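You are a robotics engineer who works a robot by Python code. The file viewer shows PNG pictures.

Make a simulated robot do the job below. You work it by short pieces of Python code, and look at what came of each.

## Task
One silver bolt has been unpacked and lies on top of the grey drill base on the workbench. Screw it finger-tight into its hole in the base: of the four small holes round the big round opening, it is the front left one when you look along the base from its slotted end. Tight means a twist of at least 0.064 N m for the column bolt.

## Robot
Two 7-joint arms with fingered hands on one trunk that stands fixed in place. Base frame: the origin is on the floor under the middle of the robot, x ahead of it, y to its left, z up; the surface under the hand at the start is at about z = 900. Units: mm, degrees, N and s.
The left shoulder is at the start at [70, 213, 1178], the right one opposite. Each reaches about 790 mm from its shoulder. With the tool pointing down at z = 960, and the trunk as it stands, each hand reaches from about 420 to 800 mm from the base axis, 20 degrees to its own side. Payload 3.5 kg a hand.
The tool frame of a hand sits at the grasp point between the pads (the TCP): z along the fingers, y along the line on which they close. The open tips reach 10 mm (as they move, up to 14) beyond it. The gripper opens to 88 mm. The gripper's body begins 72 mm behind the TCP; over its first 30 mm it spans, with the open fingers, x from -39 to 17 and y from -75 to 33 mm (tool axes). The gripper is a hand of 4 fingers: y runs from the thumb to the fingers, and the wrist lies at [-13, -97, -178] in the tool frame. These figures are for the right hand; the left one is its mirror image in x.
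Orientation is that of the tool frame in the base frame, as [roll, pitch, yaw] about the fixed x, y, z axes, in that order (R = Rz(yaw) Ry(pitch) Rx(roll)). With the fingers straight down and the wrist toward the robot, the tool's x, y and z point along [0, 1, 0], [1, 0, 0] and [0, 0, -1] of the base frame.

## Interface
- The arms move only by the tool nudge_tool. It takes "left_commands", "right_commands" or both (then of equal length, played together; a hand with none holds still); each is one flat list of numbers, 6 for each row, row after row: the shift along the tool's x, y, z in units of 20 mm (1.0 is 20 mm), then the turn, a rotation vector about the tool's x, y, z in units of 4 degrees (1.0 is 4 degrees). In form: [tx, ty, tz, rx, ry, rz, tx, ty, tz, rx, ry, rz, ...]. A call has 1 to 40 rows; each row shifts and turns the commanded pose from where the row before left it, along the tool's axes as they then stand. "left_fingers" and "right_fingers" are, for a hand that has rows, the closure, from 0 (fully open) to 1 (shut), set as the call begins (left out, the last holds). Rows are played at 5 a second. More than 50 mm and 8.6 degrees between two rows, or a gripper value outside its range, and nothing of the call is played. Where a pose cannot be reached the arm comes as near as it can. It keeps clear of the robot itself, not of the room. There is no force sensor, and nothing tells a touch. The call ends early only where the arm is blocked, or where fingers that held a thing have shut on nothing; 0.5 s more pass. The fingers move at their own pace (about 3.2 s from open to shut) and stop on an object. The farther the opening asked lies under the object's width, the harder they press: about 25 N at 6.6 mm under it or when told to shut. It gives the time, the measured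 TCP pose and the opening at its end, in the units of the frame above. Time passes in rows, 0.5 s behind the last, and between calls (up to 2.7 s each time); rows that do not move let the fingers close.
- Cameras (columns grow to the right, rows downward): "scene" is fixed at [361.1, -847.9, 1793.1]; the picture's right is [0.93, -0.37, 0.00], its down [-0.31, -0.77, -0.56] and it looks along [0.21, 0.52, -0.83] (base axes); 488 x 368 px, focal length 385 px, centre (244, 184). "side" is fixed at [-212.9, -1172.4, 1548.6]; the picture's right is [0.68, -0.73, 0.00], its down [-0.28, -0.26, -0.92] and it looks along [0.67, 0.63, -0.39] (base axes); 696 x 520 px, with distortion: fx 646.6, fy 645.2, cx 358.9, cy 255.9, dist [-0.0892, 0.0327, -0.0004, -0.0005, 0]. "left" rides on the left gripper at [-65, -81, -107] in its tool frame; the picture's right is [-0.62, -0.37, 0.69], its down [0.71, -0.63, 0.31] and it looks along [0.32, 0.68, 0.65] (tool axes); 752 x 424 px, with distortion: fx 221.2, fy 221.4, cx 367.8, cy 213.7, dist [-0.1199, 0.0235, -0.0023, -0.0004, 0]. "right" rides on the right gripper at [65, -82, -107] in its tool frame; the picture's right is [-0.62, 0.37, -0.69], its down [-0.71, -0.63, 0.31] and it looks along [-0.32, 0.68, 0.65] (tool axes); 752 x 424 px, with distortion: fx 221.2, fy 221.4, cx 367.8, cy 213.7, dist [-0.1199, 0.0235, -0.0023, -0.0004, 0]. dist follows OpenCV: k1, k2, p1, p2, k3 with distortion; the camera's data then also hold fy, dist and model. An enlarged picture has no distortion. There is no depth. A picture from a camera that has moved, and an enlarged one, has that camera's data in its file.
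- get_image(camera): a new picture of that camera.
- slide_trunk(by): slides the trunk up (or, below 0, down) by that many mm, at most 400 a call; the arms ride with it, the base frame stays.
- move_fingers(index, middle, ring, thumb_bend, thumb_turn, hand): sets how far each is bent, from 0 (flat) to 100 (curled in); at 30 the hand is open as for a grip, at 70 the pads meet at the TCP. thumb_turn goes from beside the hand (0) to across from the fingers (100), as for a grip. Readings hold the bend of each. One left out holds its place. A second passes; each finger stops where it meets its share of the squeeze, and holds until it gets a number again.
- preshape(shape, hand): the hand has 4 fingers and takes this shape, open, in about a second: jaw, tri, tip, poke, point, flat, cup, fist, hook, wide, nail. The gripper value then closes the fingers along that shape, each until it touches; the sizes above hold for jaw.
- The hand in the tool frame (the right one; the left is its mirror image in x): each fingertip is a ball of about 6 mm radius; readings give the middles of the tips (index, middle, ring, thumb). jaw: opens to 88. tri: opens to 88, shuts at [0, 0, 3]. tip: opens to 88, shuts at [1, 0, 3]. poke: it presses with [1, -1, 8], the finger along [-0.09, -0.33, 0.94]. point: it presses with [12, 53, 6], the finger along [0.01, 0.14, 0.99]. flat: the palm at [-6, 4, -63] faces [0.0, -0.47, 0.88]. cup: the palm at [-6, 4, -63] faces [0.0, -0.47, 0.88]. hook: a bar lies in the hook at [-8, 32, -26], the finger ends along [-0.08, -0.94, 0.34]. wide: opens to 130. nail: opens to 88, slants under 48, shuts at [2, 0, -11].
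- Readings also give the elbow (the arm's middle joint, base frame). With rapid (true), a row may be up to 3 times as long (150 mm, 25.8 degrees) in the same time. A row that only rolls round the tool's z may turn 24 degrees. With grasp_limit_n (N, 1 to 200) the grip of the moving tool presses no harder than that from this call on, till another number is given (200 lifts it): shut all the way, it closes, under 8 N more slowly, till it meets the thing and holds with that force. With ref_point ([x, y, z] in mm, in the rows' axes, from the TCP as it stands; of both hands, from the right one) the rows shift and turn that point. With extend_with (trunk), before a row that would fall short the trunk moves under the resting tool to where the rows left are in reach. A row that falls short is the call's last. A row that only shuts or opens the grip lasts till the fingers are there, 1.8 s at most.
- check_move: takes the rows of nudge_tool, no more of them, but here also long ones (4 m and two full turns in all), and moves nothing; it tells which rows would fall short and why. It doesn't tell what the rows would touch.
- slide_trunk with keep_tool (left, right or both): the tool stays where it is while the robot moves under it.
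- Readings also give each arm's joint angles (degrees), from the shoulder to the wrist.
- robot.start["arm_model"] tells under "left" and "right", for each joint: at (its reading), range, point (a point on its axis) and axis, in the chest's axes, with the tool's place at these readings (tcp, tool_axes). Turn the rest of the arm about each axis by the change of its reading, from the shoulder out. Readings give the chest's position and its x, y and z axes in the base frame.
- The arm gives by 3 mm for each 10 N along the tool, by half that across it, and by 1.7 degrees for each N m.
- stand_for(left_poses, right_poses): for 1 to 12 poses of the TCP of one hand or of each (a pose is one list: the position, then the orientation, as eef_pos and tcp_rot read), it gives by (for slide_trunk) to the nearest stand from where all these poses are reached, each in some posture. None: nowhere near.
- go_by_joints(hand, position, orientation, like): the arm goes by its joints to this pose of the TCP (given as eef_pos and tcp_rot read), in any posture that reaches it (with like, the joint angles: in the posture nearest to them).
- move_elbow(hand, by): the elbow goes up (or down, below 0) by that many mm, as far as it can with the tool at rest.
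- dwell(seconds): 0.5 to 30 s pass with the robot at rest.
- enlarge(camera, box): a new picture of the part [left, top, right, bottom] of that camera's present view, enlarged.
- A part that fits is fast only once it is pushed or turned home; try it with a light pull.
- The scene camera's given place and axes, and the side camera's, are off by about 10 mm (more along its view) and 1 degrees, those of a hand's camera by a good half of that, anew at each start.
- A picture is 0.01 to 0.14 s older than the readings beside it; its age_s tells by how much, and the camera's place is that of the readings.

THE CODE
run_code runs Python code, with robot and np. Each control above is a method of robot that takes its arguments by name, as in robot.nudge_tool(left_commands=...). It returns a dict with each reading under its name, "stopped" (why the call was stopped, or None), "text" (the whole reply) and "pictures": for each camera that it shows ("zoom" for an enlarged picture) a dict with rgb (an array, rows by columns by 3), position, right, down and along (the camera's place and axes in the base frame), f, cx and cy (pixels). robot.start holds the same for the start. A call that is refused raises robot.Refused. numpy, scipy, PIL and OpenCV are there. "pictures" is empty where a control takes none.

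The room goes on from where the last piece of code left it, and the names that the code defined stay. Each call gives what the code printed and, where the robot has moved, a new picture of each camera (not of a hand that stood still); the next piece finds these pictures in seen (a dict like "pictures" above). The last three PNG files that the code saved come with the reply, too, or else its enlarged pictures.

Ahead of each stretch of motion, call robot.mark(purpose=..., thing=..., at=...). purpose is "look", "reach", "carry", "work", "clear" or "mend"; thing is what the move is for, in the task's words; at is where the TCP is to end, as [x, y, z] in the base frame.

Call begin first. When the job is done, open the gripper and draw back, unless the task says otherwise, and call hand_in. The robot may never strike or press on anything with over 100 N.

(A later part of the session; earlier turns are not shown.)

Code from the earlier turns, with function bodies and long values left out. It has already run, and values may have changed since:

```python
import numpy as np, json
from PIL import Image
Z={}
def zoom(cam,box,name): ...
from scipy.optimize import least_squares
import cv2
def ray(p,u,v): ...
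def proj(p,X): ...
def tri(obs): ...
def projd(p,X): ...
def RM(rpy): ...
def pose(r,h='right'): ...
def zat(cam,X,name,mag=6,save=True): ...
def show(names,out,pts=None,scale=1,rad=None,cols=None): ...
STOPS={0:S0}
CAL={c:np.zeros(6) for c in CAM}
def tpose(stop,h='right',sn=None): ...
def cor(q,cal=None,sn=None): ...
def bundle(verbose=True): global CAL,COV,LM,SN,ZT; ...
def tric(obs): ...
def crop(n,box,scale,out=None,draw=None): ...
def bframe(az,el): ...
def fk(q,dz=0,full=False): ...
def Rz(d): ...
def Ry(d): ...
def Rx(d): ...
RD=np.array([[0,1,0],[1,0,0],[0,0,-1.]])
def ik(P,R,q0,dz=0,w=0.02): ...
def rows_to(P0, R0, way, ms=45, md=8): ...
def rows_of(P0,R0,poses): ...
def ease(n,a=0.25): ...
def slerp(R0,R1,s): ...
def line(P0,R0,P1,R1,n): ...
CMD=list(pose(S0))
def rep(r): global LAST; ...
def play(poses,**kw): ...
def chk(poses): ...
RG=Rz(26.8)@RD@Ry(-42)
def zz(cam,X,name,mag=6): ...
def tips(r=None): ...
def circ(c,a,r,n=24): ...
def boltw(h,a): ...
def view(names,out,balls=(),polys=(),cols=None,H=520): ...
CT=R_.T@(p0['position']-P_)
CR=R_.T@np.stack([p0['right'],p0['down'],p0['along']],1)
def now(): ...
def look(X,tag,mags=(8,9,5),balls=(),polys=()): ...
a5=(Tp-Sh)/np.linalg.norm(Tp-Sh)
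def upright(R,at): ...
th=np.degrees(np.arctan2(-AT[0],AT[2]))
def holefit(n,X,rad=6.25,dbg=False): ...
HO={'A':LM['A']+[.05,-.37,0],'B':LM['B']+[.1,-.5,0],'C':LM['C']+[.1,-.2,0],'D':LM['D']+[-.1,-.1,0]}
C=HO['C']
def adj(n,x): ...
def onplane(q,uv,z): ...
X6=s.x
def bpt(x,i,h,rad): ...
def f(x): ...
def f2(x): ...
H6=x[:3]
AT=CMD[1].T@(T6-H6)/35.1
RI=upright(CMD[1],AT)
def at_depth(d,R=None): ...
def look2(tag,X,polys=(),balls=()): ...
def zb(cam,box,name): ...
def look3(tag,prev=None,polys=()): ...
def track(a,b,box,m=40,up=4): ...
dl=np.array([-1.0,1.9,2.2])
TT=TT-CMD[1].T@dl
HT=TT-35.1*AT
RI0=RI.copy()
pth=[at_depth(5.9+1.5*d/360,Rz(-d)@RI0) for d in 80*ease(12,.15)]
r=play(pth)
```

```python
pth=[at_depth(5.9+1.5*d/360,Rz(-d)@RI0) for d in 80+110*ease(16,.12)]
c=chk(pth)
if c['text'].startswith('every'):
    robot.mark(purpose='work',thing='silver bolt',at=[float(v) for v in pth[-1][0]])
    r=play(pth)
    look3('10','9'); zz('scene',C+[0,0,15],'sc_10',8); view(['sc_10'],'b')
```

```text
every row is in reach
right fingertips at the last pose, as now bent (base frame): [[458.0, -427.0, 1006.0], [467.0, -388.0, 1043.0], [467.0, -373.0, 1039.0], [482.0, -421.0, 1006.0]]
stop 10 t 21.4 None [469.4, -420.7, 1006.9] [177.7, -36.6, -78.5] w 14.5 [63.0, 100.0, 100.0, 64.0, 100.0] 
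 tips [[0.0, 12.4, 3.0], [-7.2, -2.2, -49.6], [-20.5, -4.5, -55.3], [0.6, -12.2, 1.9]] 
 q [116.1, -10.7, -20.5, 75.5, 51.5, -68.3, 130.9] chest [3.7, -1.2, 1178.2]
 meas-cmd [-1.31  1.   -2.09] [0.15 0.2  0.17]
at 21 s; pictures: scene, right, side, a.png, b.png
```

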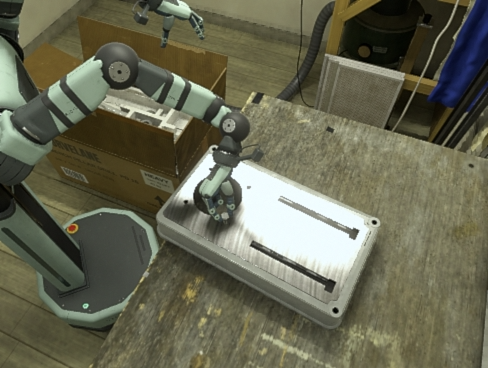

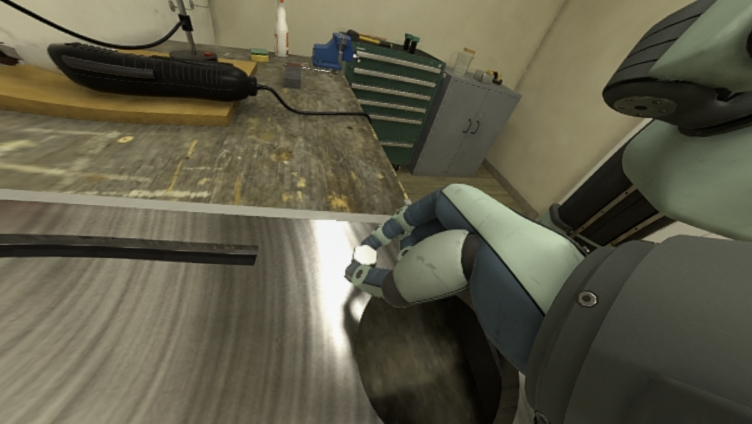

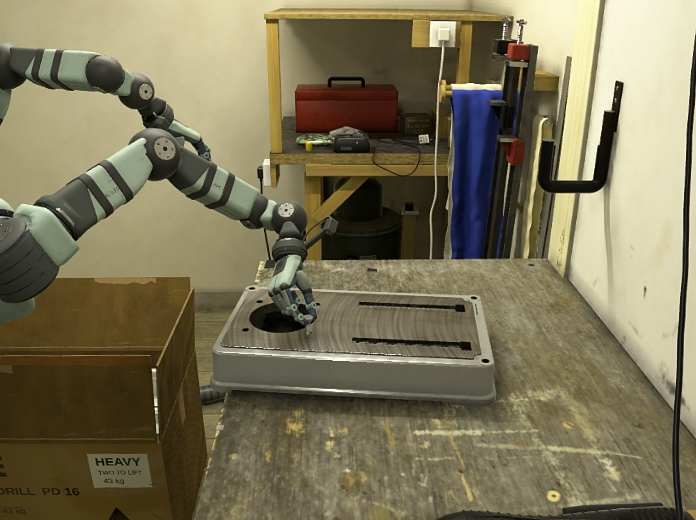

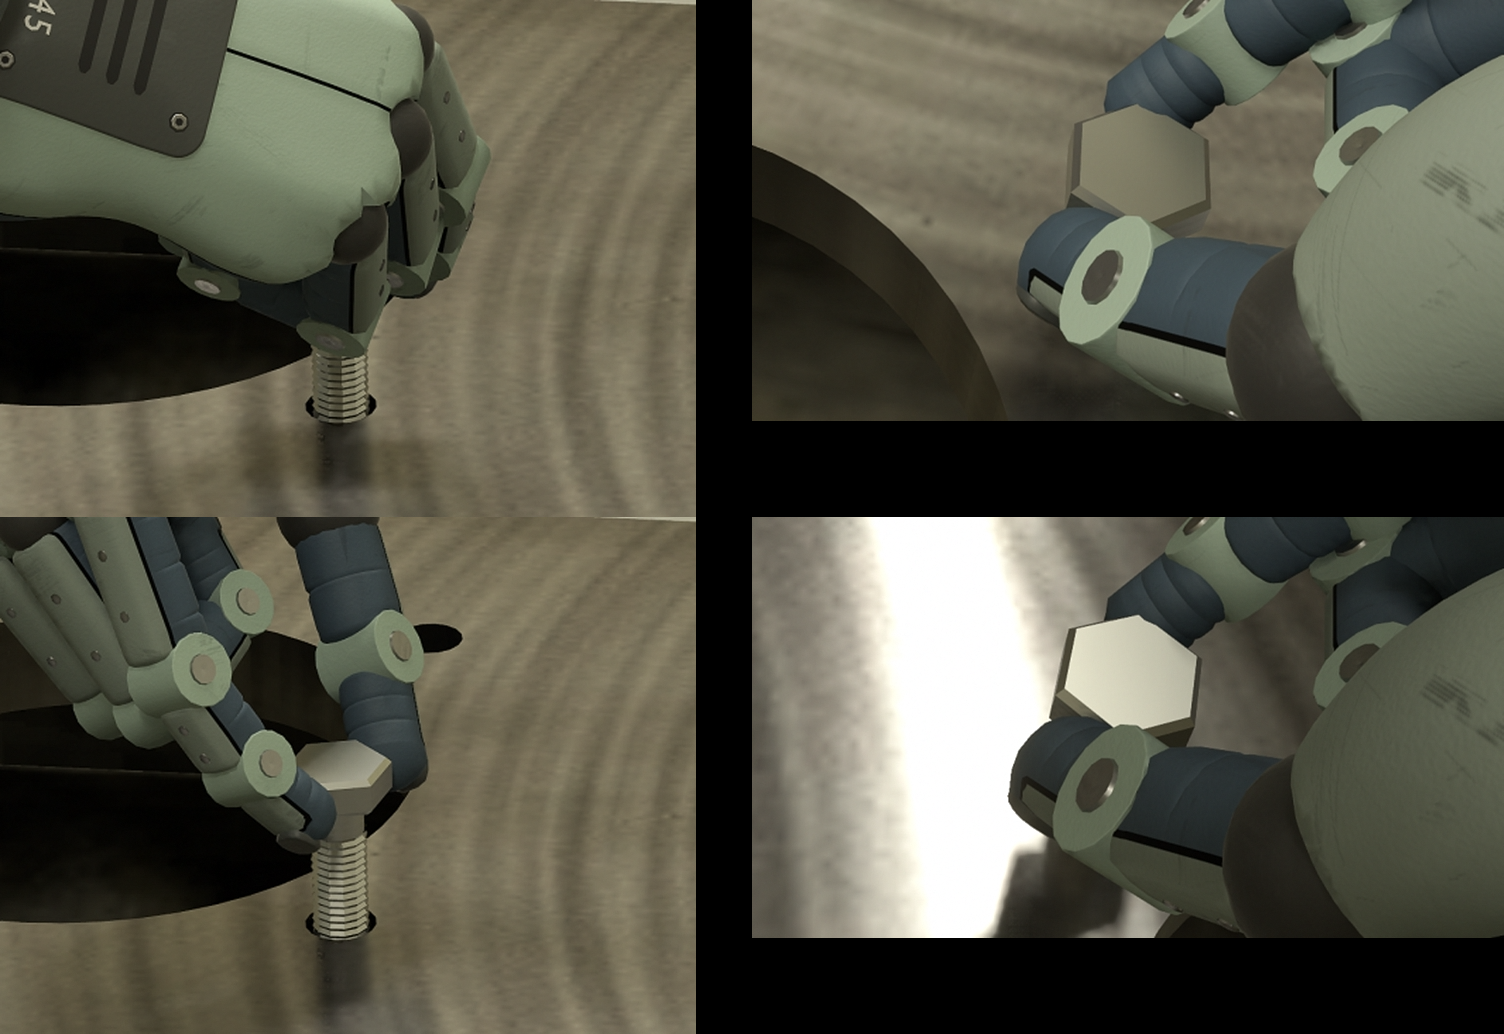

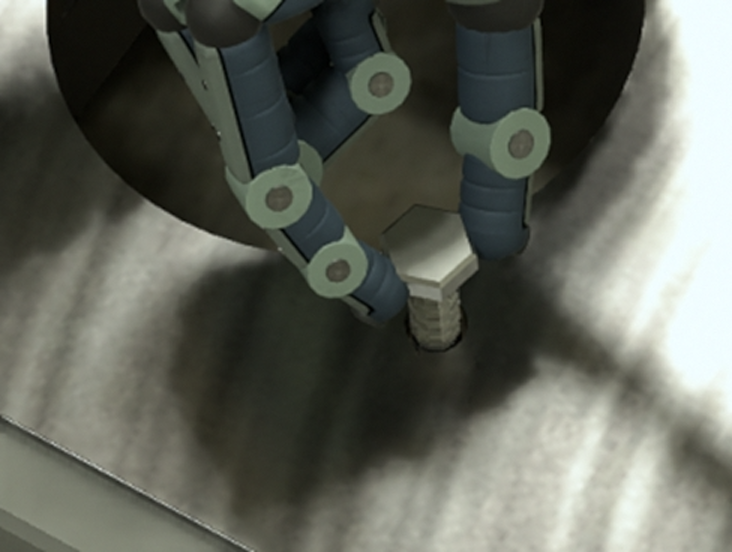

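```python
P1=CMD[0]+[0,0,3]
robot.mark(purpose='work',thing='silver bolt',at=[float(v) for v in P1])
r=play([(CMD[0]+[0,0,1.5],CMD[1]),(P1,CMD[1])])
look3('11','10'); zz('scene',C+[0,0,15],'sc_11',8)
print('bolt',track('si_10','si_11',[340,255,385,325]),'thumb',track('si_10','si_11',[320,95,425,170]),'idx',track('si_10','si_11',[130,110,235,200]))
Image.fromarray(np.hstack([crop(n,[280,210,410,440],4) for n in('si_8','si_10','si_11')])).save('a.png')
crop('sc_11',[235,120,345,245],7,'b');
```

```text
stop 11 t 21.9 None [469.9, -421.8, 1009.2] [178.0, -36.7, -78.9] w 14.4 [63.0, 100.0, 100.0, 64.0, 100.0] 
 tips [[0.0, 12.4, 3.0], [-7.2, -2.2, -49.6], [-20.5, -4.5, -55.3], [-0.2, -12.0, 2.2]] 
 q [116.4, -10.7, -20.4, 75.6, 51.6, -68.3, 131.0] chest [4.6, -1.6, 1177.4]
 meas-cmd [-0.81 -0.1  -2.79] [ 0.1  -0.05 -0.05]
bolt (0.0, 0.0, 1.0) thumb (0.5, -5.0, 0.95) idx (1.25, -5.25, 1.0)
at 22 s; pictures: scene, side, a.png, b.png
```

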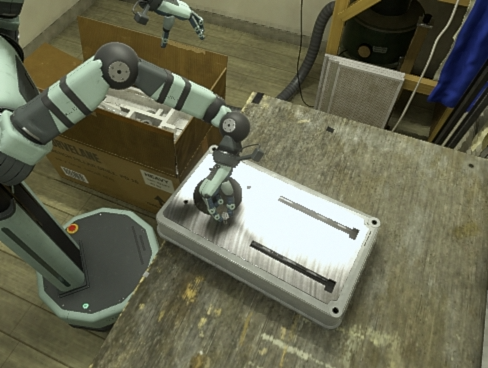

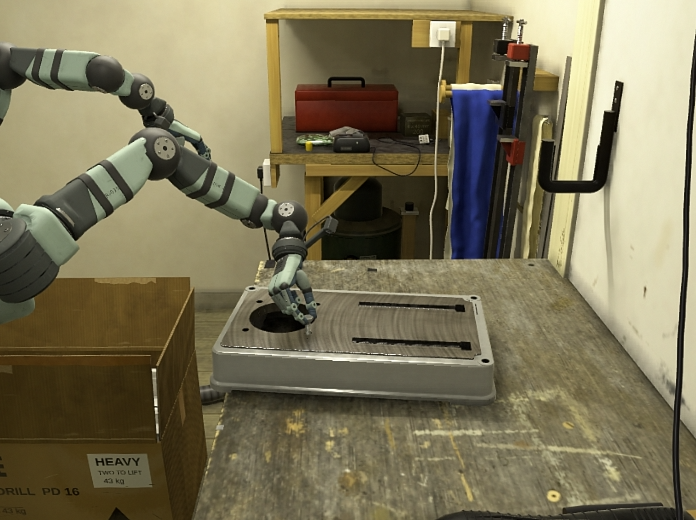

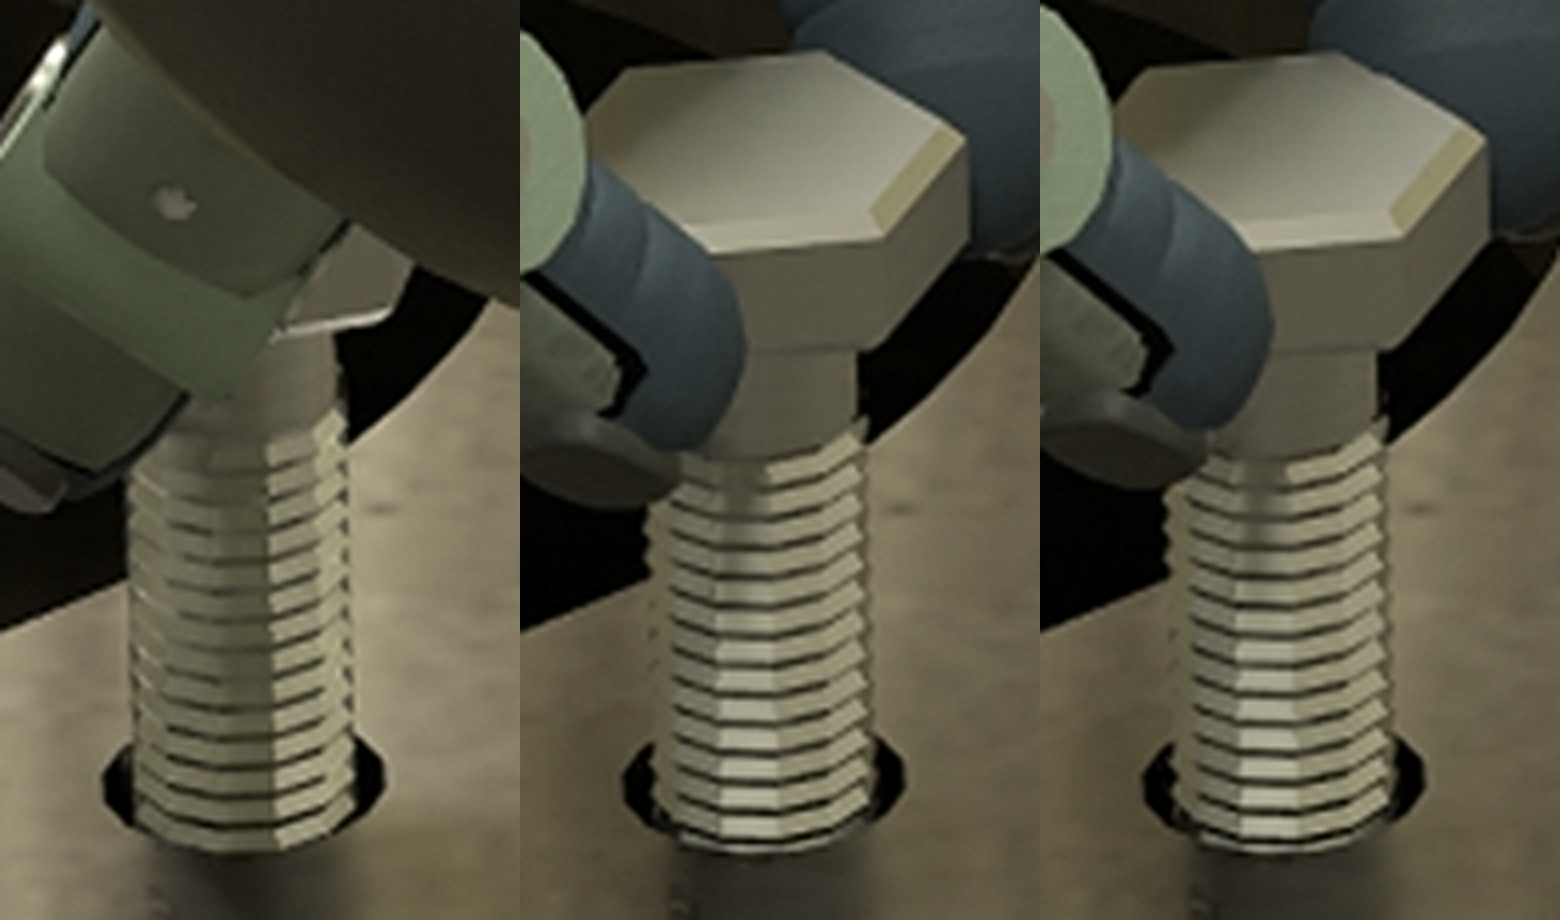

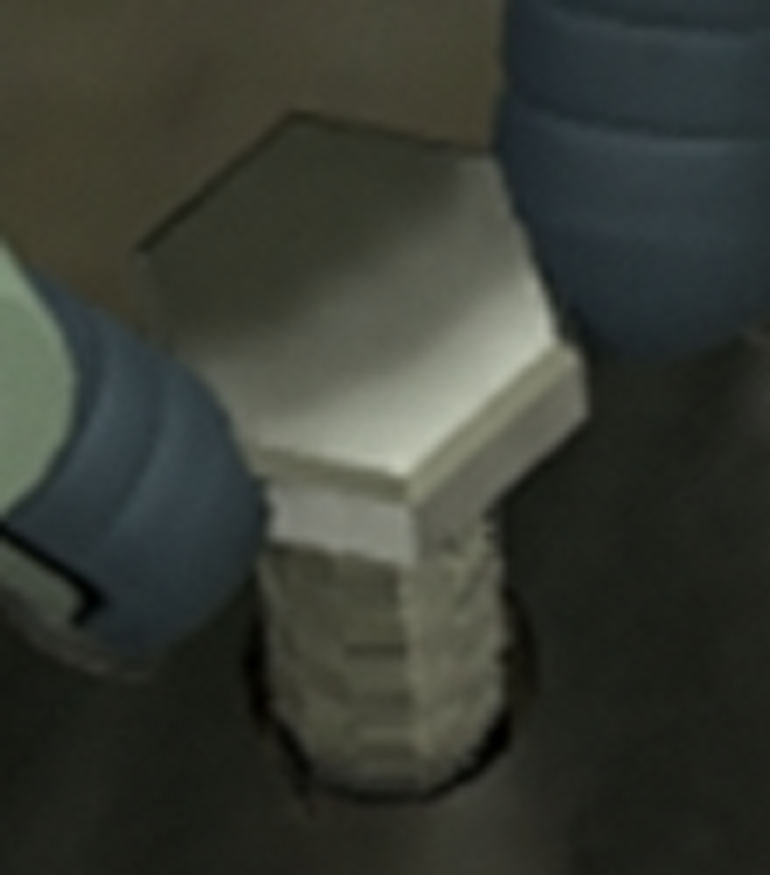

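```python
look3('11b','10')
print('bolt',track('si_10','si_11b',[340,255,385,325]),'thumb',track('si_10','si_11b',[320,95,425,170]),'idx',track('si_10','si_11b',[130,110,235,200]))
# head fit
sp=[((965-520,138),0,-2.5,9.75),((885-520,238),1,-2.5,9.75),((969-520,240),0,2.5,9.75),((886-520,340),1,2.5,9.75),((944-520,124),0,-3.4,8.8),((868-520,213),1,-3.4,8.8),((820-520,52),5,-3.4,8.8),((627-520,69),4,-3.4,8.8)]
cp=[((580,357),0,-2.5,9.75),((413,502),1,-2.5,9.75),((588,413),0,2.5,9.75),((415,562),1,2.5,9.75),((560,342),0,-3.4,8.8),((405,473),1,-3.4,8.8),((295,112),4,-2.5,9.75),((135,250),3,-2.5,9.75)]
def hp(x,i,h,rad):
    t=np.radians(x[3]-60*i); return x[:3]+[rad*np.cos(t),rad*np.sin(t),-h]
def f(x):
    r=[]
    for uv,i,h,rad in sp: r+=list(proj(cor('si_10'),hp(x,i,h,rad))[0]-(np.array(uv)/4+(280,210)))
    for uv,i,h,rad in cp: r+=list(proj(cor('sc_11'),hp(x,i,h,rad))[0]-(np.array(uv)/7+(235,120)))
    return r
s=least_squares(f,np.r_[C+[0,0,30],-30]); print(s.x,s.x[:3]-C,s.fun); HX=s.x.copy()
```

```text
bolt (0.0, 0.0, 1.0) thumb (0.5, -5.0, 0.95) idx (1.25, -5.25, 0.99)
[ 469.82 -421.9  1007.94  -35.73] [-0.06  0.09 29.11] [ 0.18  0.5  -0.69 -0.06 -0.35 -0.18 -0.43 -0.6   0.05 -0.02  0.19 -0.25  0.94  0.4   0.32  0.3   0.27 -0.47  0.12  0.32 -0.22 -0.06  0.6   0.1  -0.17 -0.54
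  0.29  0.16 -0.02 -0.6  -1.17  0.88]
at 22 s; pictures: a.png
```

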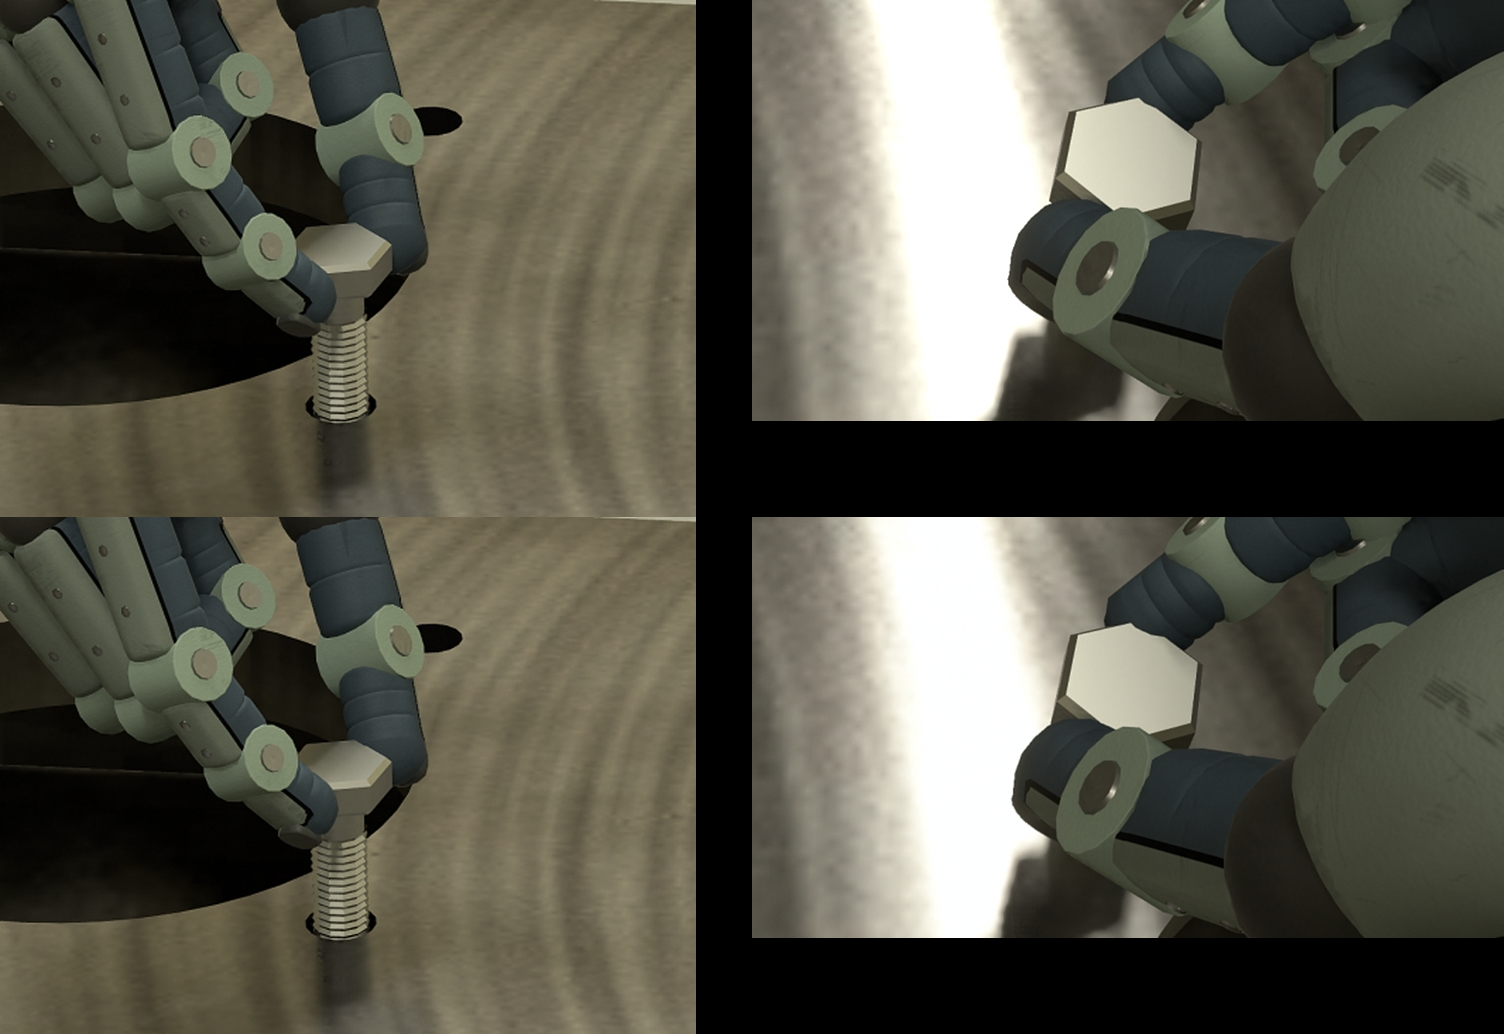

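```python
HZ=HX[2]
def vert(yaw,z,off=(0,0)): return (np.array([C[0]+off[0],C[1]+off[1],z]),Rz(yaw)@RD)
y0=-169
pth=[(CMD[0].copy(),CMD[1].copy())]+line(CMD[0],CMD[1],*vert(y0,HZ+2.8),6)+[vert(y0+(60-y0)*s,HZ+2.8) for s in ease(12,.15)]
rows=rows_of(CMD[0],CMD[1],pth); print(np.round(np.linalg.norm(rows[:,3:],axis=1)*4,1))
c=chk(pth+[vert(60-24*k,HZ+2.8) for k in range(1,13)])
```

```text
[ 0.   2.6  7.9  7.9  7.9  7.9  2.6  6.2 18.7 22.4 22.4 22.4 22.4 22.4 22.4 22.4 22.4 18.7  6.2]
every row is in reach
right fingertips at the last pose, as now bent (base frame): [[461.0, -414.0, 1007.0], [476.0, -420.0, 1059.0], [488.0, -412.0, 1065.0], [478.0, -432.0, 1008.0]]
at 22 s; pictures: scene, side
```

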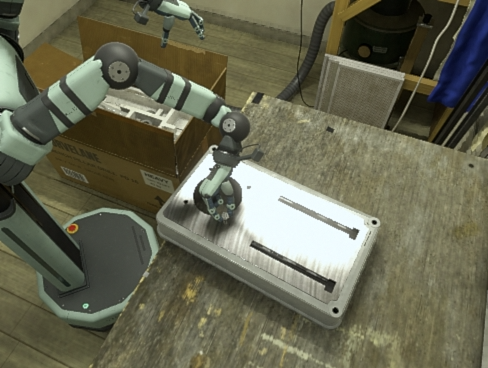

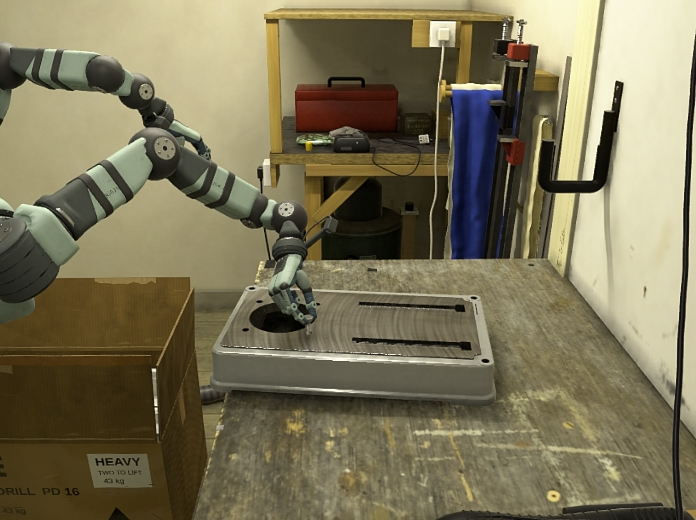

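```python
YA=54
pth=[(CMD[0].copy(),CMD[1].copy())]+line(CMD[0],CMD[1],*vert(y0,HZ+2.8),6)+[vert(y0+(YA-y0)*s,HZ+2.8) for s in ease(12,.15)]
robot.mark(purpose='reach',thing='silver bolt',at=[float(v) for v in pth[-1][0]])
r=play(pth,right_fingers=0.66)
look3('12','11b'); zz('scene',C+[0,0,15],'sc_12',8); view(['sc_12'],'b')
```

```text
stop 12 t 27.8 None [470.2, -424.3, 1010.0] [-179.9, 0.0, 144.0] w 31.2 [56.0, 93.0, 95.0, 55.0, 100.0] 
 tips [[-0.4, 20.5, 2.8], [-6.6, -2.8, -40.0], [-20.9, -6.1, -47.1], [0.2, -21.0, 1.9]] 
 q [140.0, 31.3, -38.4, 83.4, -57.8, -39.2, -60.5] chest [2.9, -2.9, 1176.0]
 meas-cmd [ 0.32 -2.31 -0.74] [-0.08  0.06  0.  ]
at 28 s; pictures: scene, right, side, a.png, b.png
```

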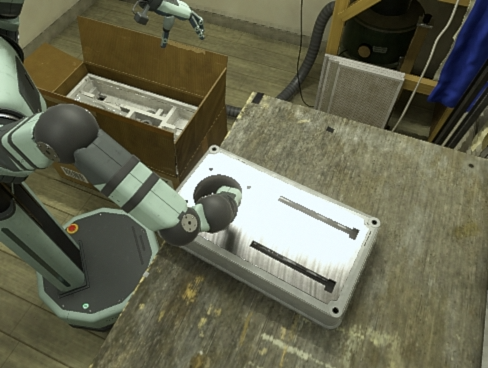

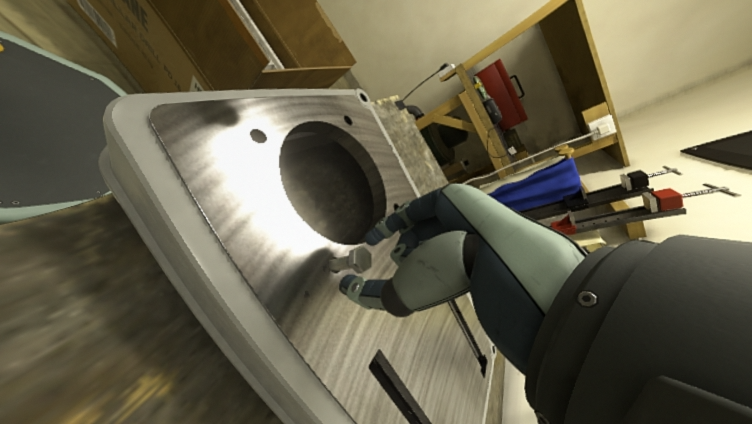

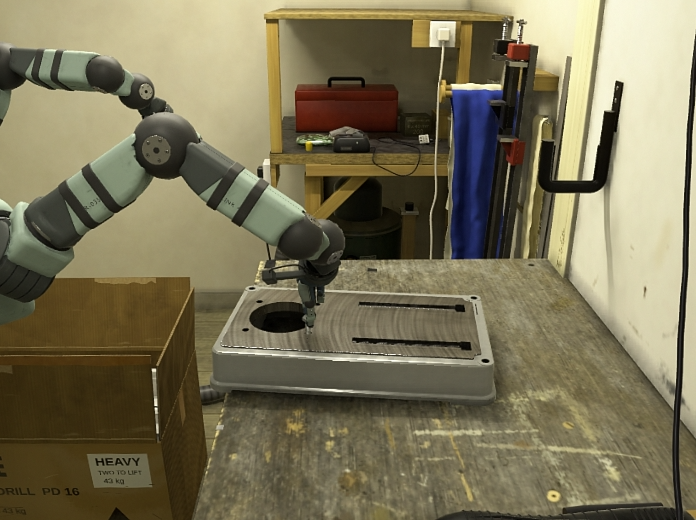

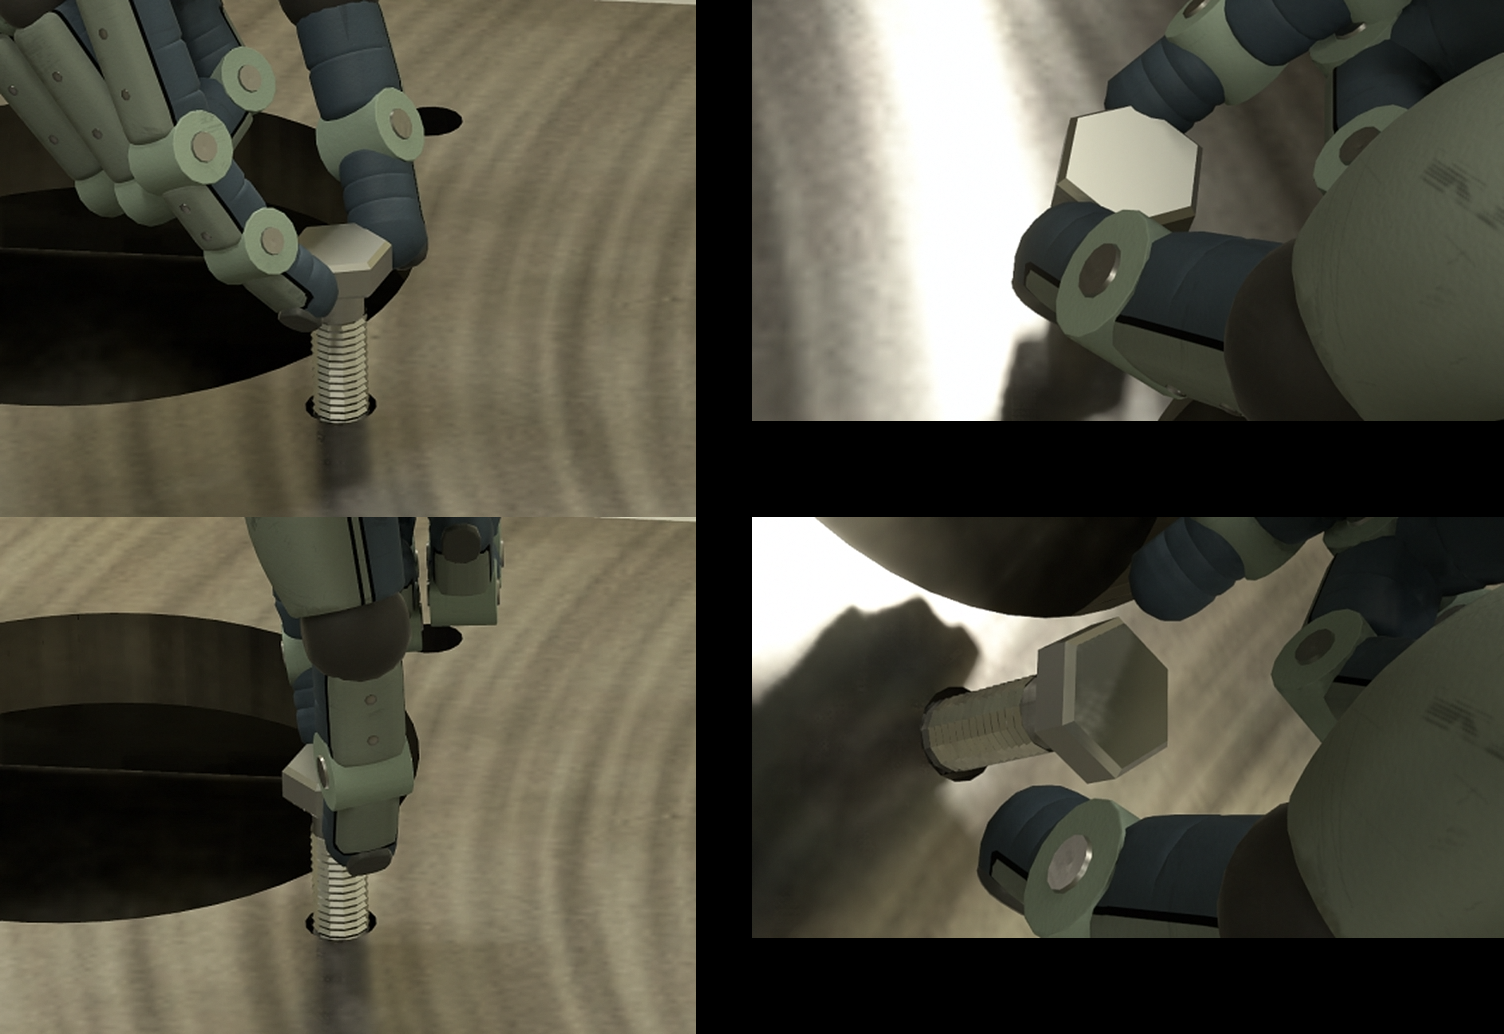

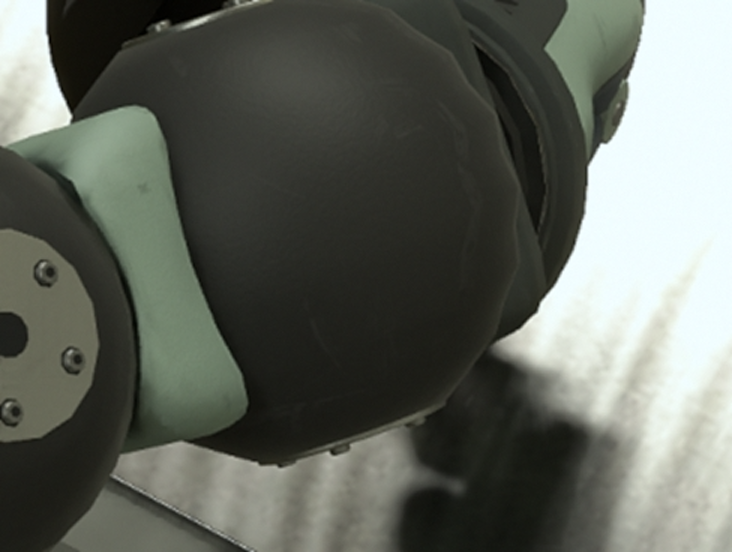

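```python
from scipy.ndimage import map_coordinates
from scipy.optimize import minimize
def gradimg(n,s=1.0):
    g=cv2.GaussianBlur(np.log(Z[n]['rgb'].astype(np.float32)+20),(0,0),s)
    return cv2.Sobel(g,cv2.CV_32F,1,0)/8,cv2.Sobel(g,cv2.CV_32F,0,1)/8
def hexedges(x,cam):
    E=[]; v=cam-x[:3]
    for i in range(6):
        t=np.radians(x[3]-60*i-30); front=np.cos(t)*v[0]+np.sin(t)*v[1]>8.5
        if front:
            E+=[(hp(x,i,-3.4,8.8),hp(x,i+1,-3.4,8.8)),(hp(x,i,-2.5,9.75),hp(x,i+1,-2.5,9.75)),(hp(x,i,2.5,9.75),hp(x,i+1,2.5,9.75))]
            E+=[(hp(x,j,-2.5,9.75),hp(x,j,2.5,9.75)) for j in(i,i+1)]
        else: E.append((hp(x,i,-3.4,8.8),hp(x,i+1,-3.4,8.8)))
    return np.array(E)
def escore(q,G,E):
    a=proj(q,E[:,0]);b=proj(q,E[:,1]);d=b-a;L=np.linalg.norm(d,axis=1);nn=np.stack([d[:,1],-d[:,0]],1)/L[:,None]
    t=np.linspace(.1,.9,9); p=(a[:,None]+t[None,:,None]*d[:,None]-.5).astype(np.float32)
    gx=cv2.remap(G[0],p[...,0],p[...,1],cv2.INTER_LINEAR);gy=cv2.remap(G[1],p[...,0],p[...,1],cv2.INTER_LINEAR)
    gn=np.linalg.norm(gx*nn[:,0,None,None]+gy*nn[:,1,None,None],axis=2); gt=np.linalg.norm(gx*nn[:,1,None,None]-gy*nn[:,0,None,None],axis=2)
    return float((np.tanh(np.maximum(gn-1.5*gt,0)/.06).mean(1)*L).sum()/L.sum())
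PN=[]
for k in 'AD':
    zz('right',HO[k],'r12'+k,6); PN.append(('r12'+k,holefit('r12'+k,HO[k],dbg=True),HO[k]))
tp=np.array([(1078,641),(1122,623),(1167,669),(1166,737),(1122,764),(1076,713)])-(752,517)
def f(x,k0):
    r=[]
    for n,uv,X in PN: r+=list((onplane(adj(n,x),uv,C[2])-X)[:2]/.2)
    for j,uv in enumerate(tp): r+=list(proj(adj('r_12',x),hp(np.r_[HX[:3],x[6]],j+k0,-3.4,8.8))[0]-uv)
    return np.r_[r,x[:3]/2,x[3:6]/.3,(x[6]-HX[3])/20]
s=min((least_squares(f,np.r_[np.zeros(6),HX[3]],args=(k,)) for k in range(6)),key=lambda s:s.cost); print(s.x,s.fun)
q12=adj('r_12',s.x); q6=adj('r_6z',X6)
R6=upright(Rz(20)@RD@Ry(th),RG.T@a5)
CTt=R6.T@(q6['position']-H6)+HT; print('cam in tool (stop 6)',CTt,'from start cal',CT+CR@CAL['right'][:3])
print('TCP offset now',q12['position']-CMD[1]@CTt-CMD[0])
print(tri([(q12,1178-752,573-517),(cor('si_12'),330,212)])[0]-HX[:3],tri([(q12,1037-752,846-517),(cor('si_12'),361,319)])[0]-HX[:3])
```

```text
r12A off [3.27 0.27] r 6.34 res 0.05
r12D off [2.87 0.14] r 6.36 res 0.04
[ -3.59   0.59   0.12  -0.21  -0.2   -0.03 -37.06] [ 0.55  0.14 -1.12  0.04 -0.8   0.14  3.02 -2.96  0.89 -1.37  0.82  0.91 -1.45  0.46 -2.34  2.31 -1.8   0.29  0.06 -0.71 -0.65 -0.1  -0.07]
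cam in tool (stop 6) [  70.89  -84.32 -109.88] from start cal [  70.39  -82.84 -108.61]
TCP offset now [0.49 0.92 0.45]
[15.6  17.97 -1.66] [-10.67 -17.43  -0.75]
at 28 s; pictures: 105_zoom.png, 106_zoom.png
```

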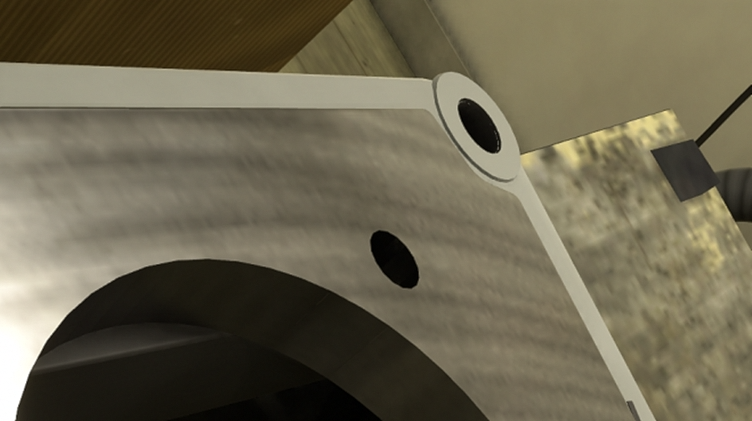

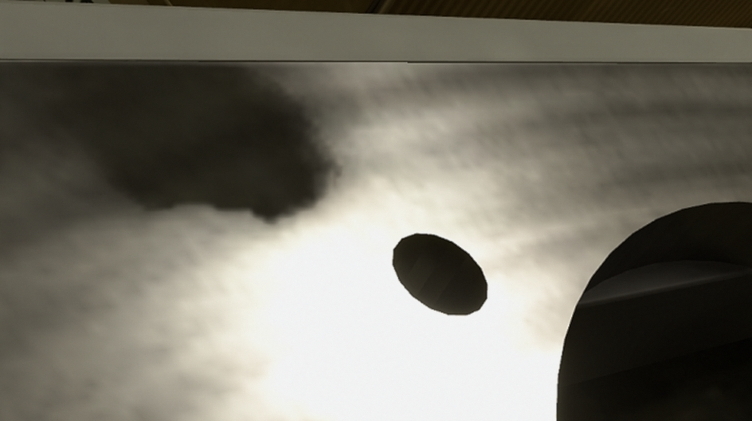

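```python
offA=np.array([-1.6,0.0]); offB=np.array([-0.5,0.0]); YB=-186
ss=ease(12,.12); print(np.diff(np.r_[0,ss])*240)
pth=[vert(YA,HZ+3.2,offA)]*3+[vert(YA+(YB-YA)*s,HZ+3.2-1.0*s,offA+(offB-offA)*s) for s in ss]
robot.mark(purpose='work',thing='silver bolt',at=[float(v) for v in pth[-1][0]])
r=play(pth[:3],right_fingers=1.0,grasp_limit_n=12)
look3('13')
try: r=play(pth[3:])
except robot.Refused as e: print('refused',e)
look3('14','13'); zz('scene',C+[0,0,15],'sc_14',8); view(['sc_14'],'b')
```

```text
[ 7.79 22.44 22.44 22.44 22.44 22.44 22.44 22.44 22.44 22.44 22.44  7.79]
stop 13 t 29.6 None [467.5, -422.0, 1009.8] [-180.0, -0.1, 143.9] w 14.6 [64.0, 98.0, 99.0, 62.0, 100.0] 
 tips [[1.0, 12.3, 2.9], [-6.7, -2.8, -45.0], [-20.8, -5.5, -51.9], [0.1, -14.0, 2.1]] 
 q [140.4, 31.2, -39.0, 84.2, -58.0, -39.0, -60.9] chest [2.8, -2.5, 1176.0]
 meas-cmd [-0.78 -0.01 -1.34] [ 0.06  0.08 -0.1 ]
stop 14 t 32.6 None [469.5, -423.1, 1010.0] [-179.8, 0.0, -96.1] w 12.2 [64.0, 100.0, 100.0, 64.0, 100.0] 
 tips [[1.0, 12.3, 2.9], [-7.0, -2.3, -49.4], [-20.8, -4.3, -55.6], [0.2, -13.0, 2.2]] 
 q [116.2, 9.0, -22.0, 56.1, 40.8, -98.9, 120.8] chest [4.4, -1.2, 1178.2]
 meas-cmd [ 0.12 -1.11 -0.14] [-0.02 -0.2  -0.1 ]
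at 33 s; pictures: scene, right, side, a.png, b.png
```

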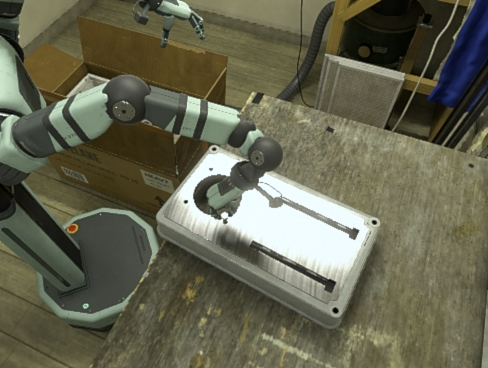

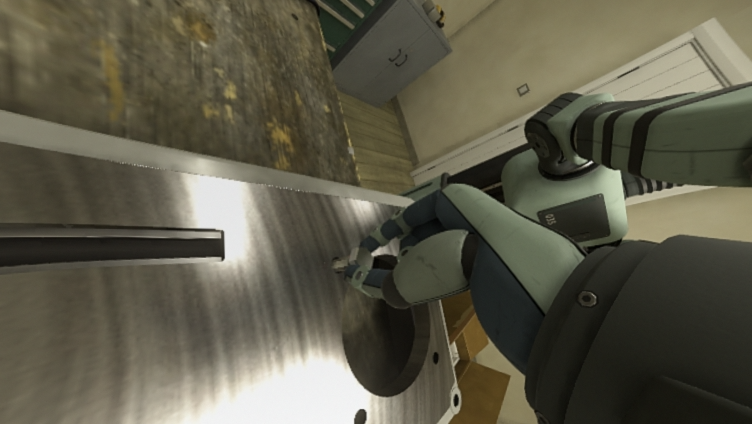

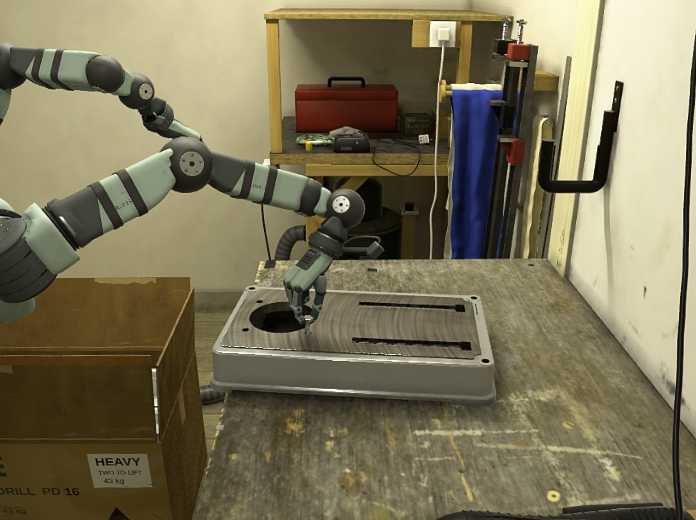

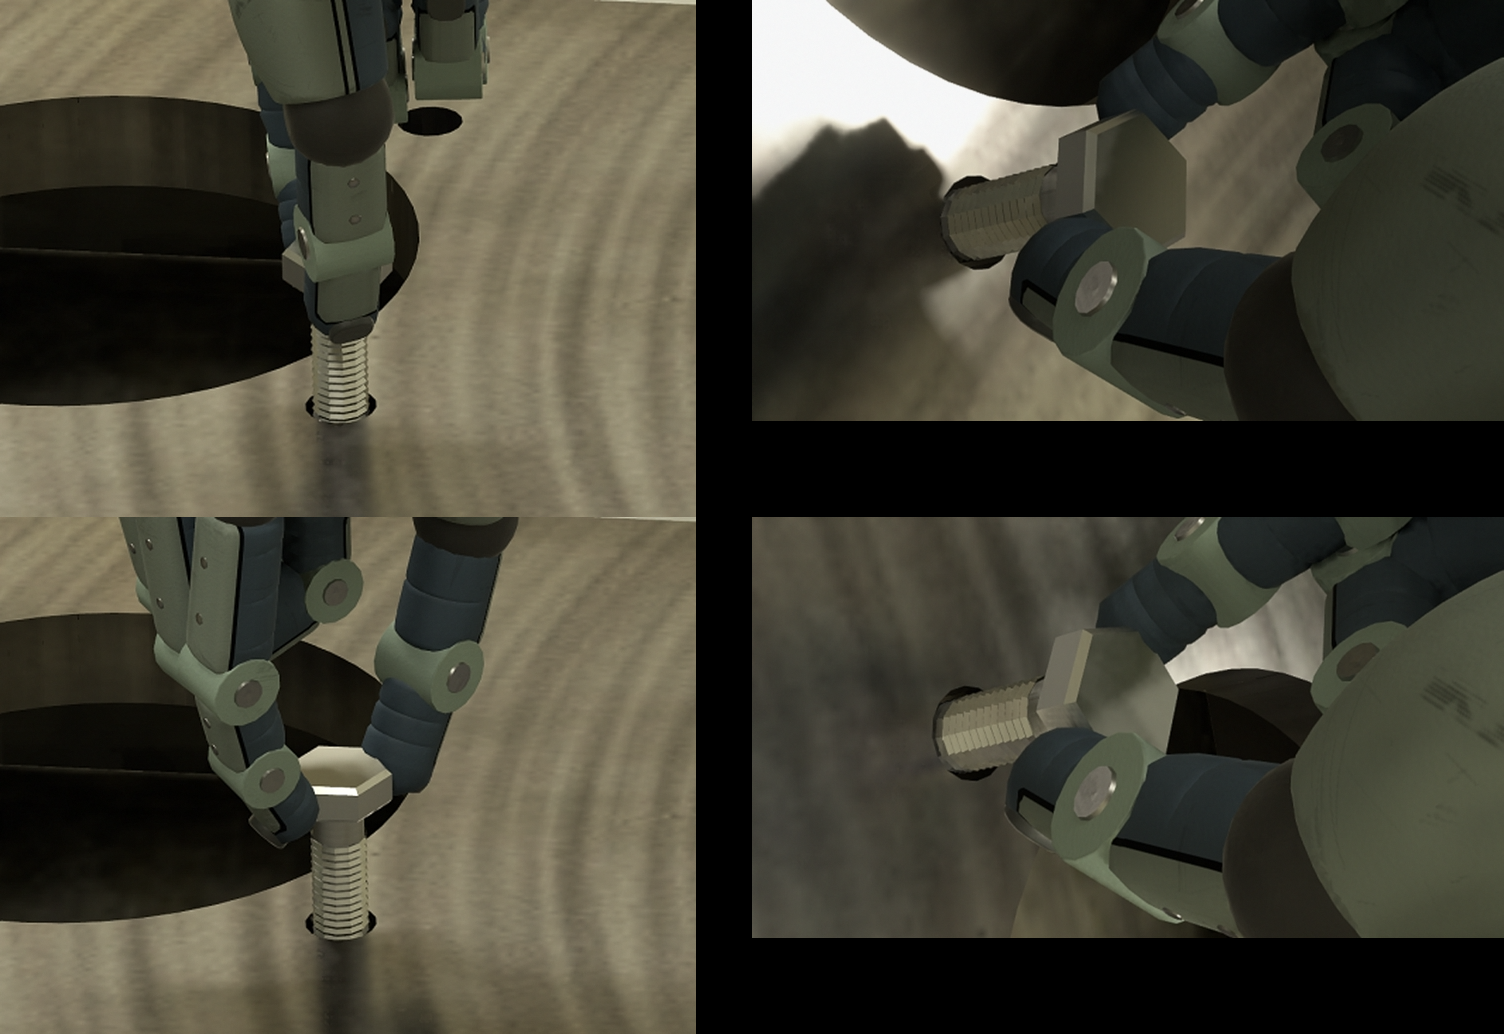

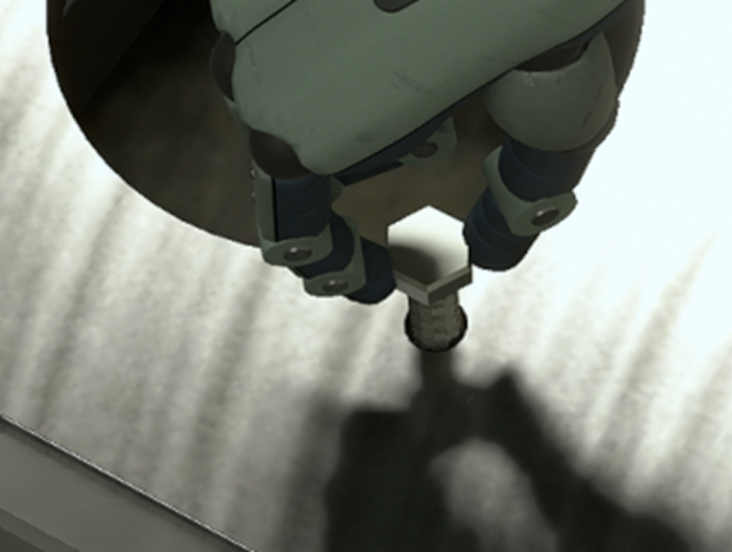

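```python
def headfit(tag,z0,dz=2.0,draw=False):
    ns=['si_'+tag,'sc_'+tag]; Q=[cor(n) for n in ns]; G=[gradimg(n) for n in ns]
    def sc(z,a):
        x=np.r_[HX[:2],z,a]; return sum(w*escore(q,g,hexedges(x,q['position'])) for q,g,w in zip(Q,G,(.65,.35)))
    b=max((sc(z,a),z,a) for z in np.arange(z0-dz,z0+dz+.01,.2) for a in np.arange(0,60,2.))
    s=minimize(lambda v:-sc(*v),b[1:],method='Nelder-Mead',options=dict(initial_simplex=[b[1:],[b[1]+.1,b[2]],[b[1],b[2]+1]],xatol=.01,fatol=1e-4))
    if draw:
        x=np.r_[HX[:2],s.x]; ims=[]
        for n,q in zip(ns,Q):
            u,v=proj(q,x[:3])[0].astype(int); ims.append(crop(n,[u-100,v-70,u+100,v+90],3.5,None,list(hexedges(x,q['position']))))
        Image.fromarray(np.hstack(ims)).save('b.png')
    return s.x[0],s.x[1]%60,-s.fun
print(headfit('10',HZ),HX); z,a,sc_=headfit('14',HZ-1); print(z-C[2],a,sc_)
HZ=z; HA=a; YC=YB; OC=offB.copy(); HIST=[(z-C[2],a)]; NS=14
import io,contextlib
def quiet(fn,*a,**k):
    with contextlib.redirect_stdout(io.StringIO()): return fn(*a,**k)
def stroke(ya,yb,force=12,zmin=None,dzc=3.6,maxrow=23.5):
    global HZ,HA,YC,OC,NS
    zmin=zmin or C[2]+11
    za=max(HZ+dzc,zmin); zb_=max(HZ+dzc-1.5*(ya-yb)/360,zmin); zc=CMD[0][2]
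    def prof(d,m):
        n=2
        while np.diff(np.r_[0,ease(n,.9/n)]).max()*d>m: n+=1
        return ease(n,.9/n)
    back=[(CMD[0].copy(),CMD[1].copy())]+[vert(YC+(ya-YC)*s,zc+(za-zc)*s,OC+(offA-OC)*s) for s in prof(ya-YC,23.5)]
    fwd=[vert(ya,za,offA)]+[vert(ya+(yb-ya)*s,za+(zb_-za)*s,offA+(offB-offA)*s) for s in prof(ya-yb,maxrow)]
    c=quiet(chk,(back+fwd)[:40])
    if not c['text'].startswith('every'): print(c['text']); return False
    robot.mark(purpose='reach',thing='silver bolt',at=[float(v) for v in back[-1][0]])
    r=quiet(play,back,right_fingers=0.69); YC=ya; OC=offA.copy()
    e1=pose(r)[0]-CMD[0]; qa=r['right_joint angles']; NS+=1; tag=str(NS)
    if r['stopped'] or np.linalg.norm(e1)>5: print('back',r['text']); return False
    zb('side',[274,292,344,344],'si_o'+tag); zb('right',[302,228,428,299],'r_o'+tag)
    robot.mark(purpose='work',thing='silver bolt',at=[float(v) for v in fwd[-1][0]])
    r=quiet(play,fwd,right_fingers=1.0,grasp_limit_n=force); YC=yb; OC=offB.copy(); e2=pose(r)[0]-CMD[0]
    zb('side',[274,292,344,344],'si_'+tag); zb('right',[302,228,428,299],'r_'+tag); zz('scene',C+[0,0,15],'sc_'+tag,8)
    z,a,s=headfit(tag,HZ-1.5*(ya-yb)/360*.7,1.4,True); lag=((a-(HA-(ya-yb)))+30)%60-30
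    print(tag,'t',r['time'],'head %.2f drop %.2f angle %.1f lag %.1f score %.2f'%(z-C[2],HZ-z,a,lag,s),'w',r['right_gripper_width'],e1,e2,'\n   ',qa,r['right_joint angles'])
    ok=abs(HZ-z-1.5*(ya-yb)/360)<.35 and not r['stopped']
    if r['stopped']: print(r['text'])
    HZ,HA=z,a; HIST.append((z-C[2],a)); view(['si_o'+tag,'r_o'+tag,'si_'+tag,'r_'+tag],'a',cols=2)
    return ok
offB=np.array([-0.8,-0.5])
print(stroke(100,-195))
```

```text
(np.float64(1007.9462265892748), np.float64(24.88176155090332), np.float64(0.5697721257680581)) [ 469.82 -421.9  1007.94  -35.73]
27.967505437036948 9.20853042602539 0.6219240417243065
15 t 41.5 head 26.94 drop 1.03 angle 23.9 lag 9.7 score 0.48 w 11.5 [ 0.12 -3.41 -0.2 ] [-0.98 -4.41  0.22] 
    [123.0, 46.7, -2.6, 53.8, -63.0, -86.2, -75.2] [114.5, 11.4, -21.7, 52.0, 42.9, -103.8, 125.5]
True
at 41 s; pictures: scene, right, side, b.png, a.png
```

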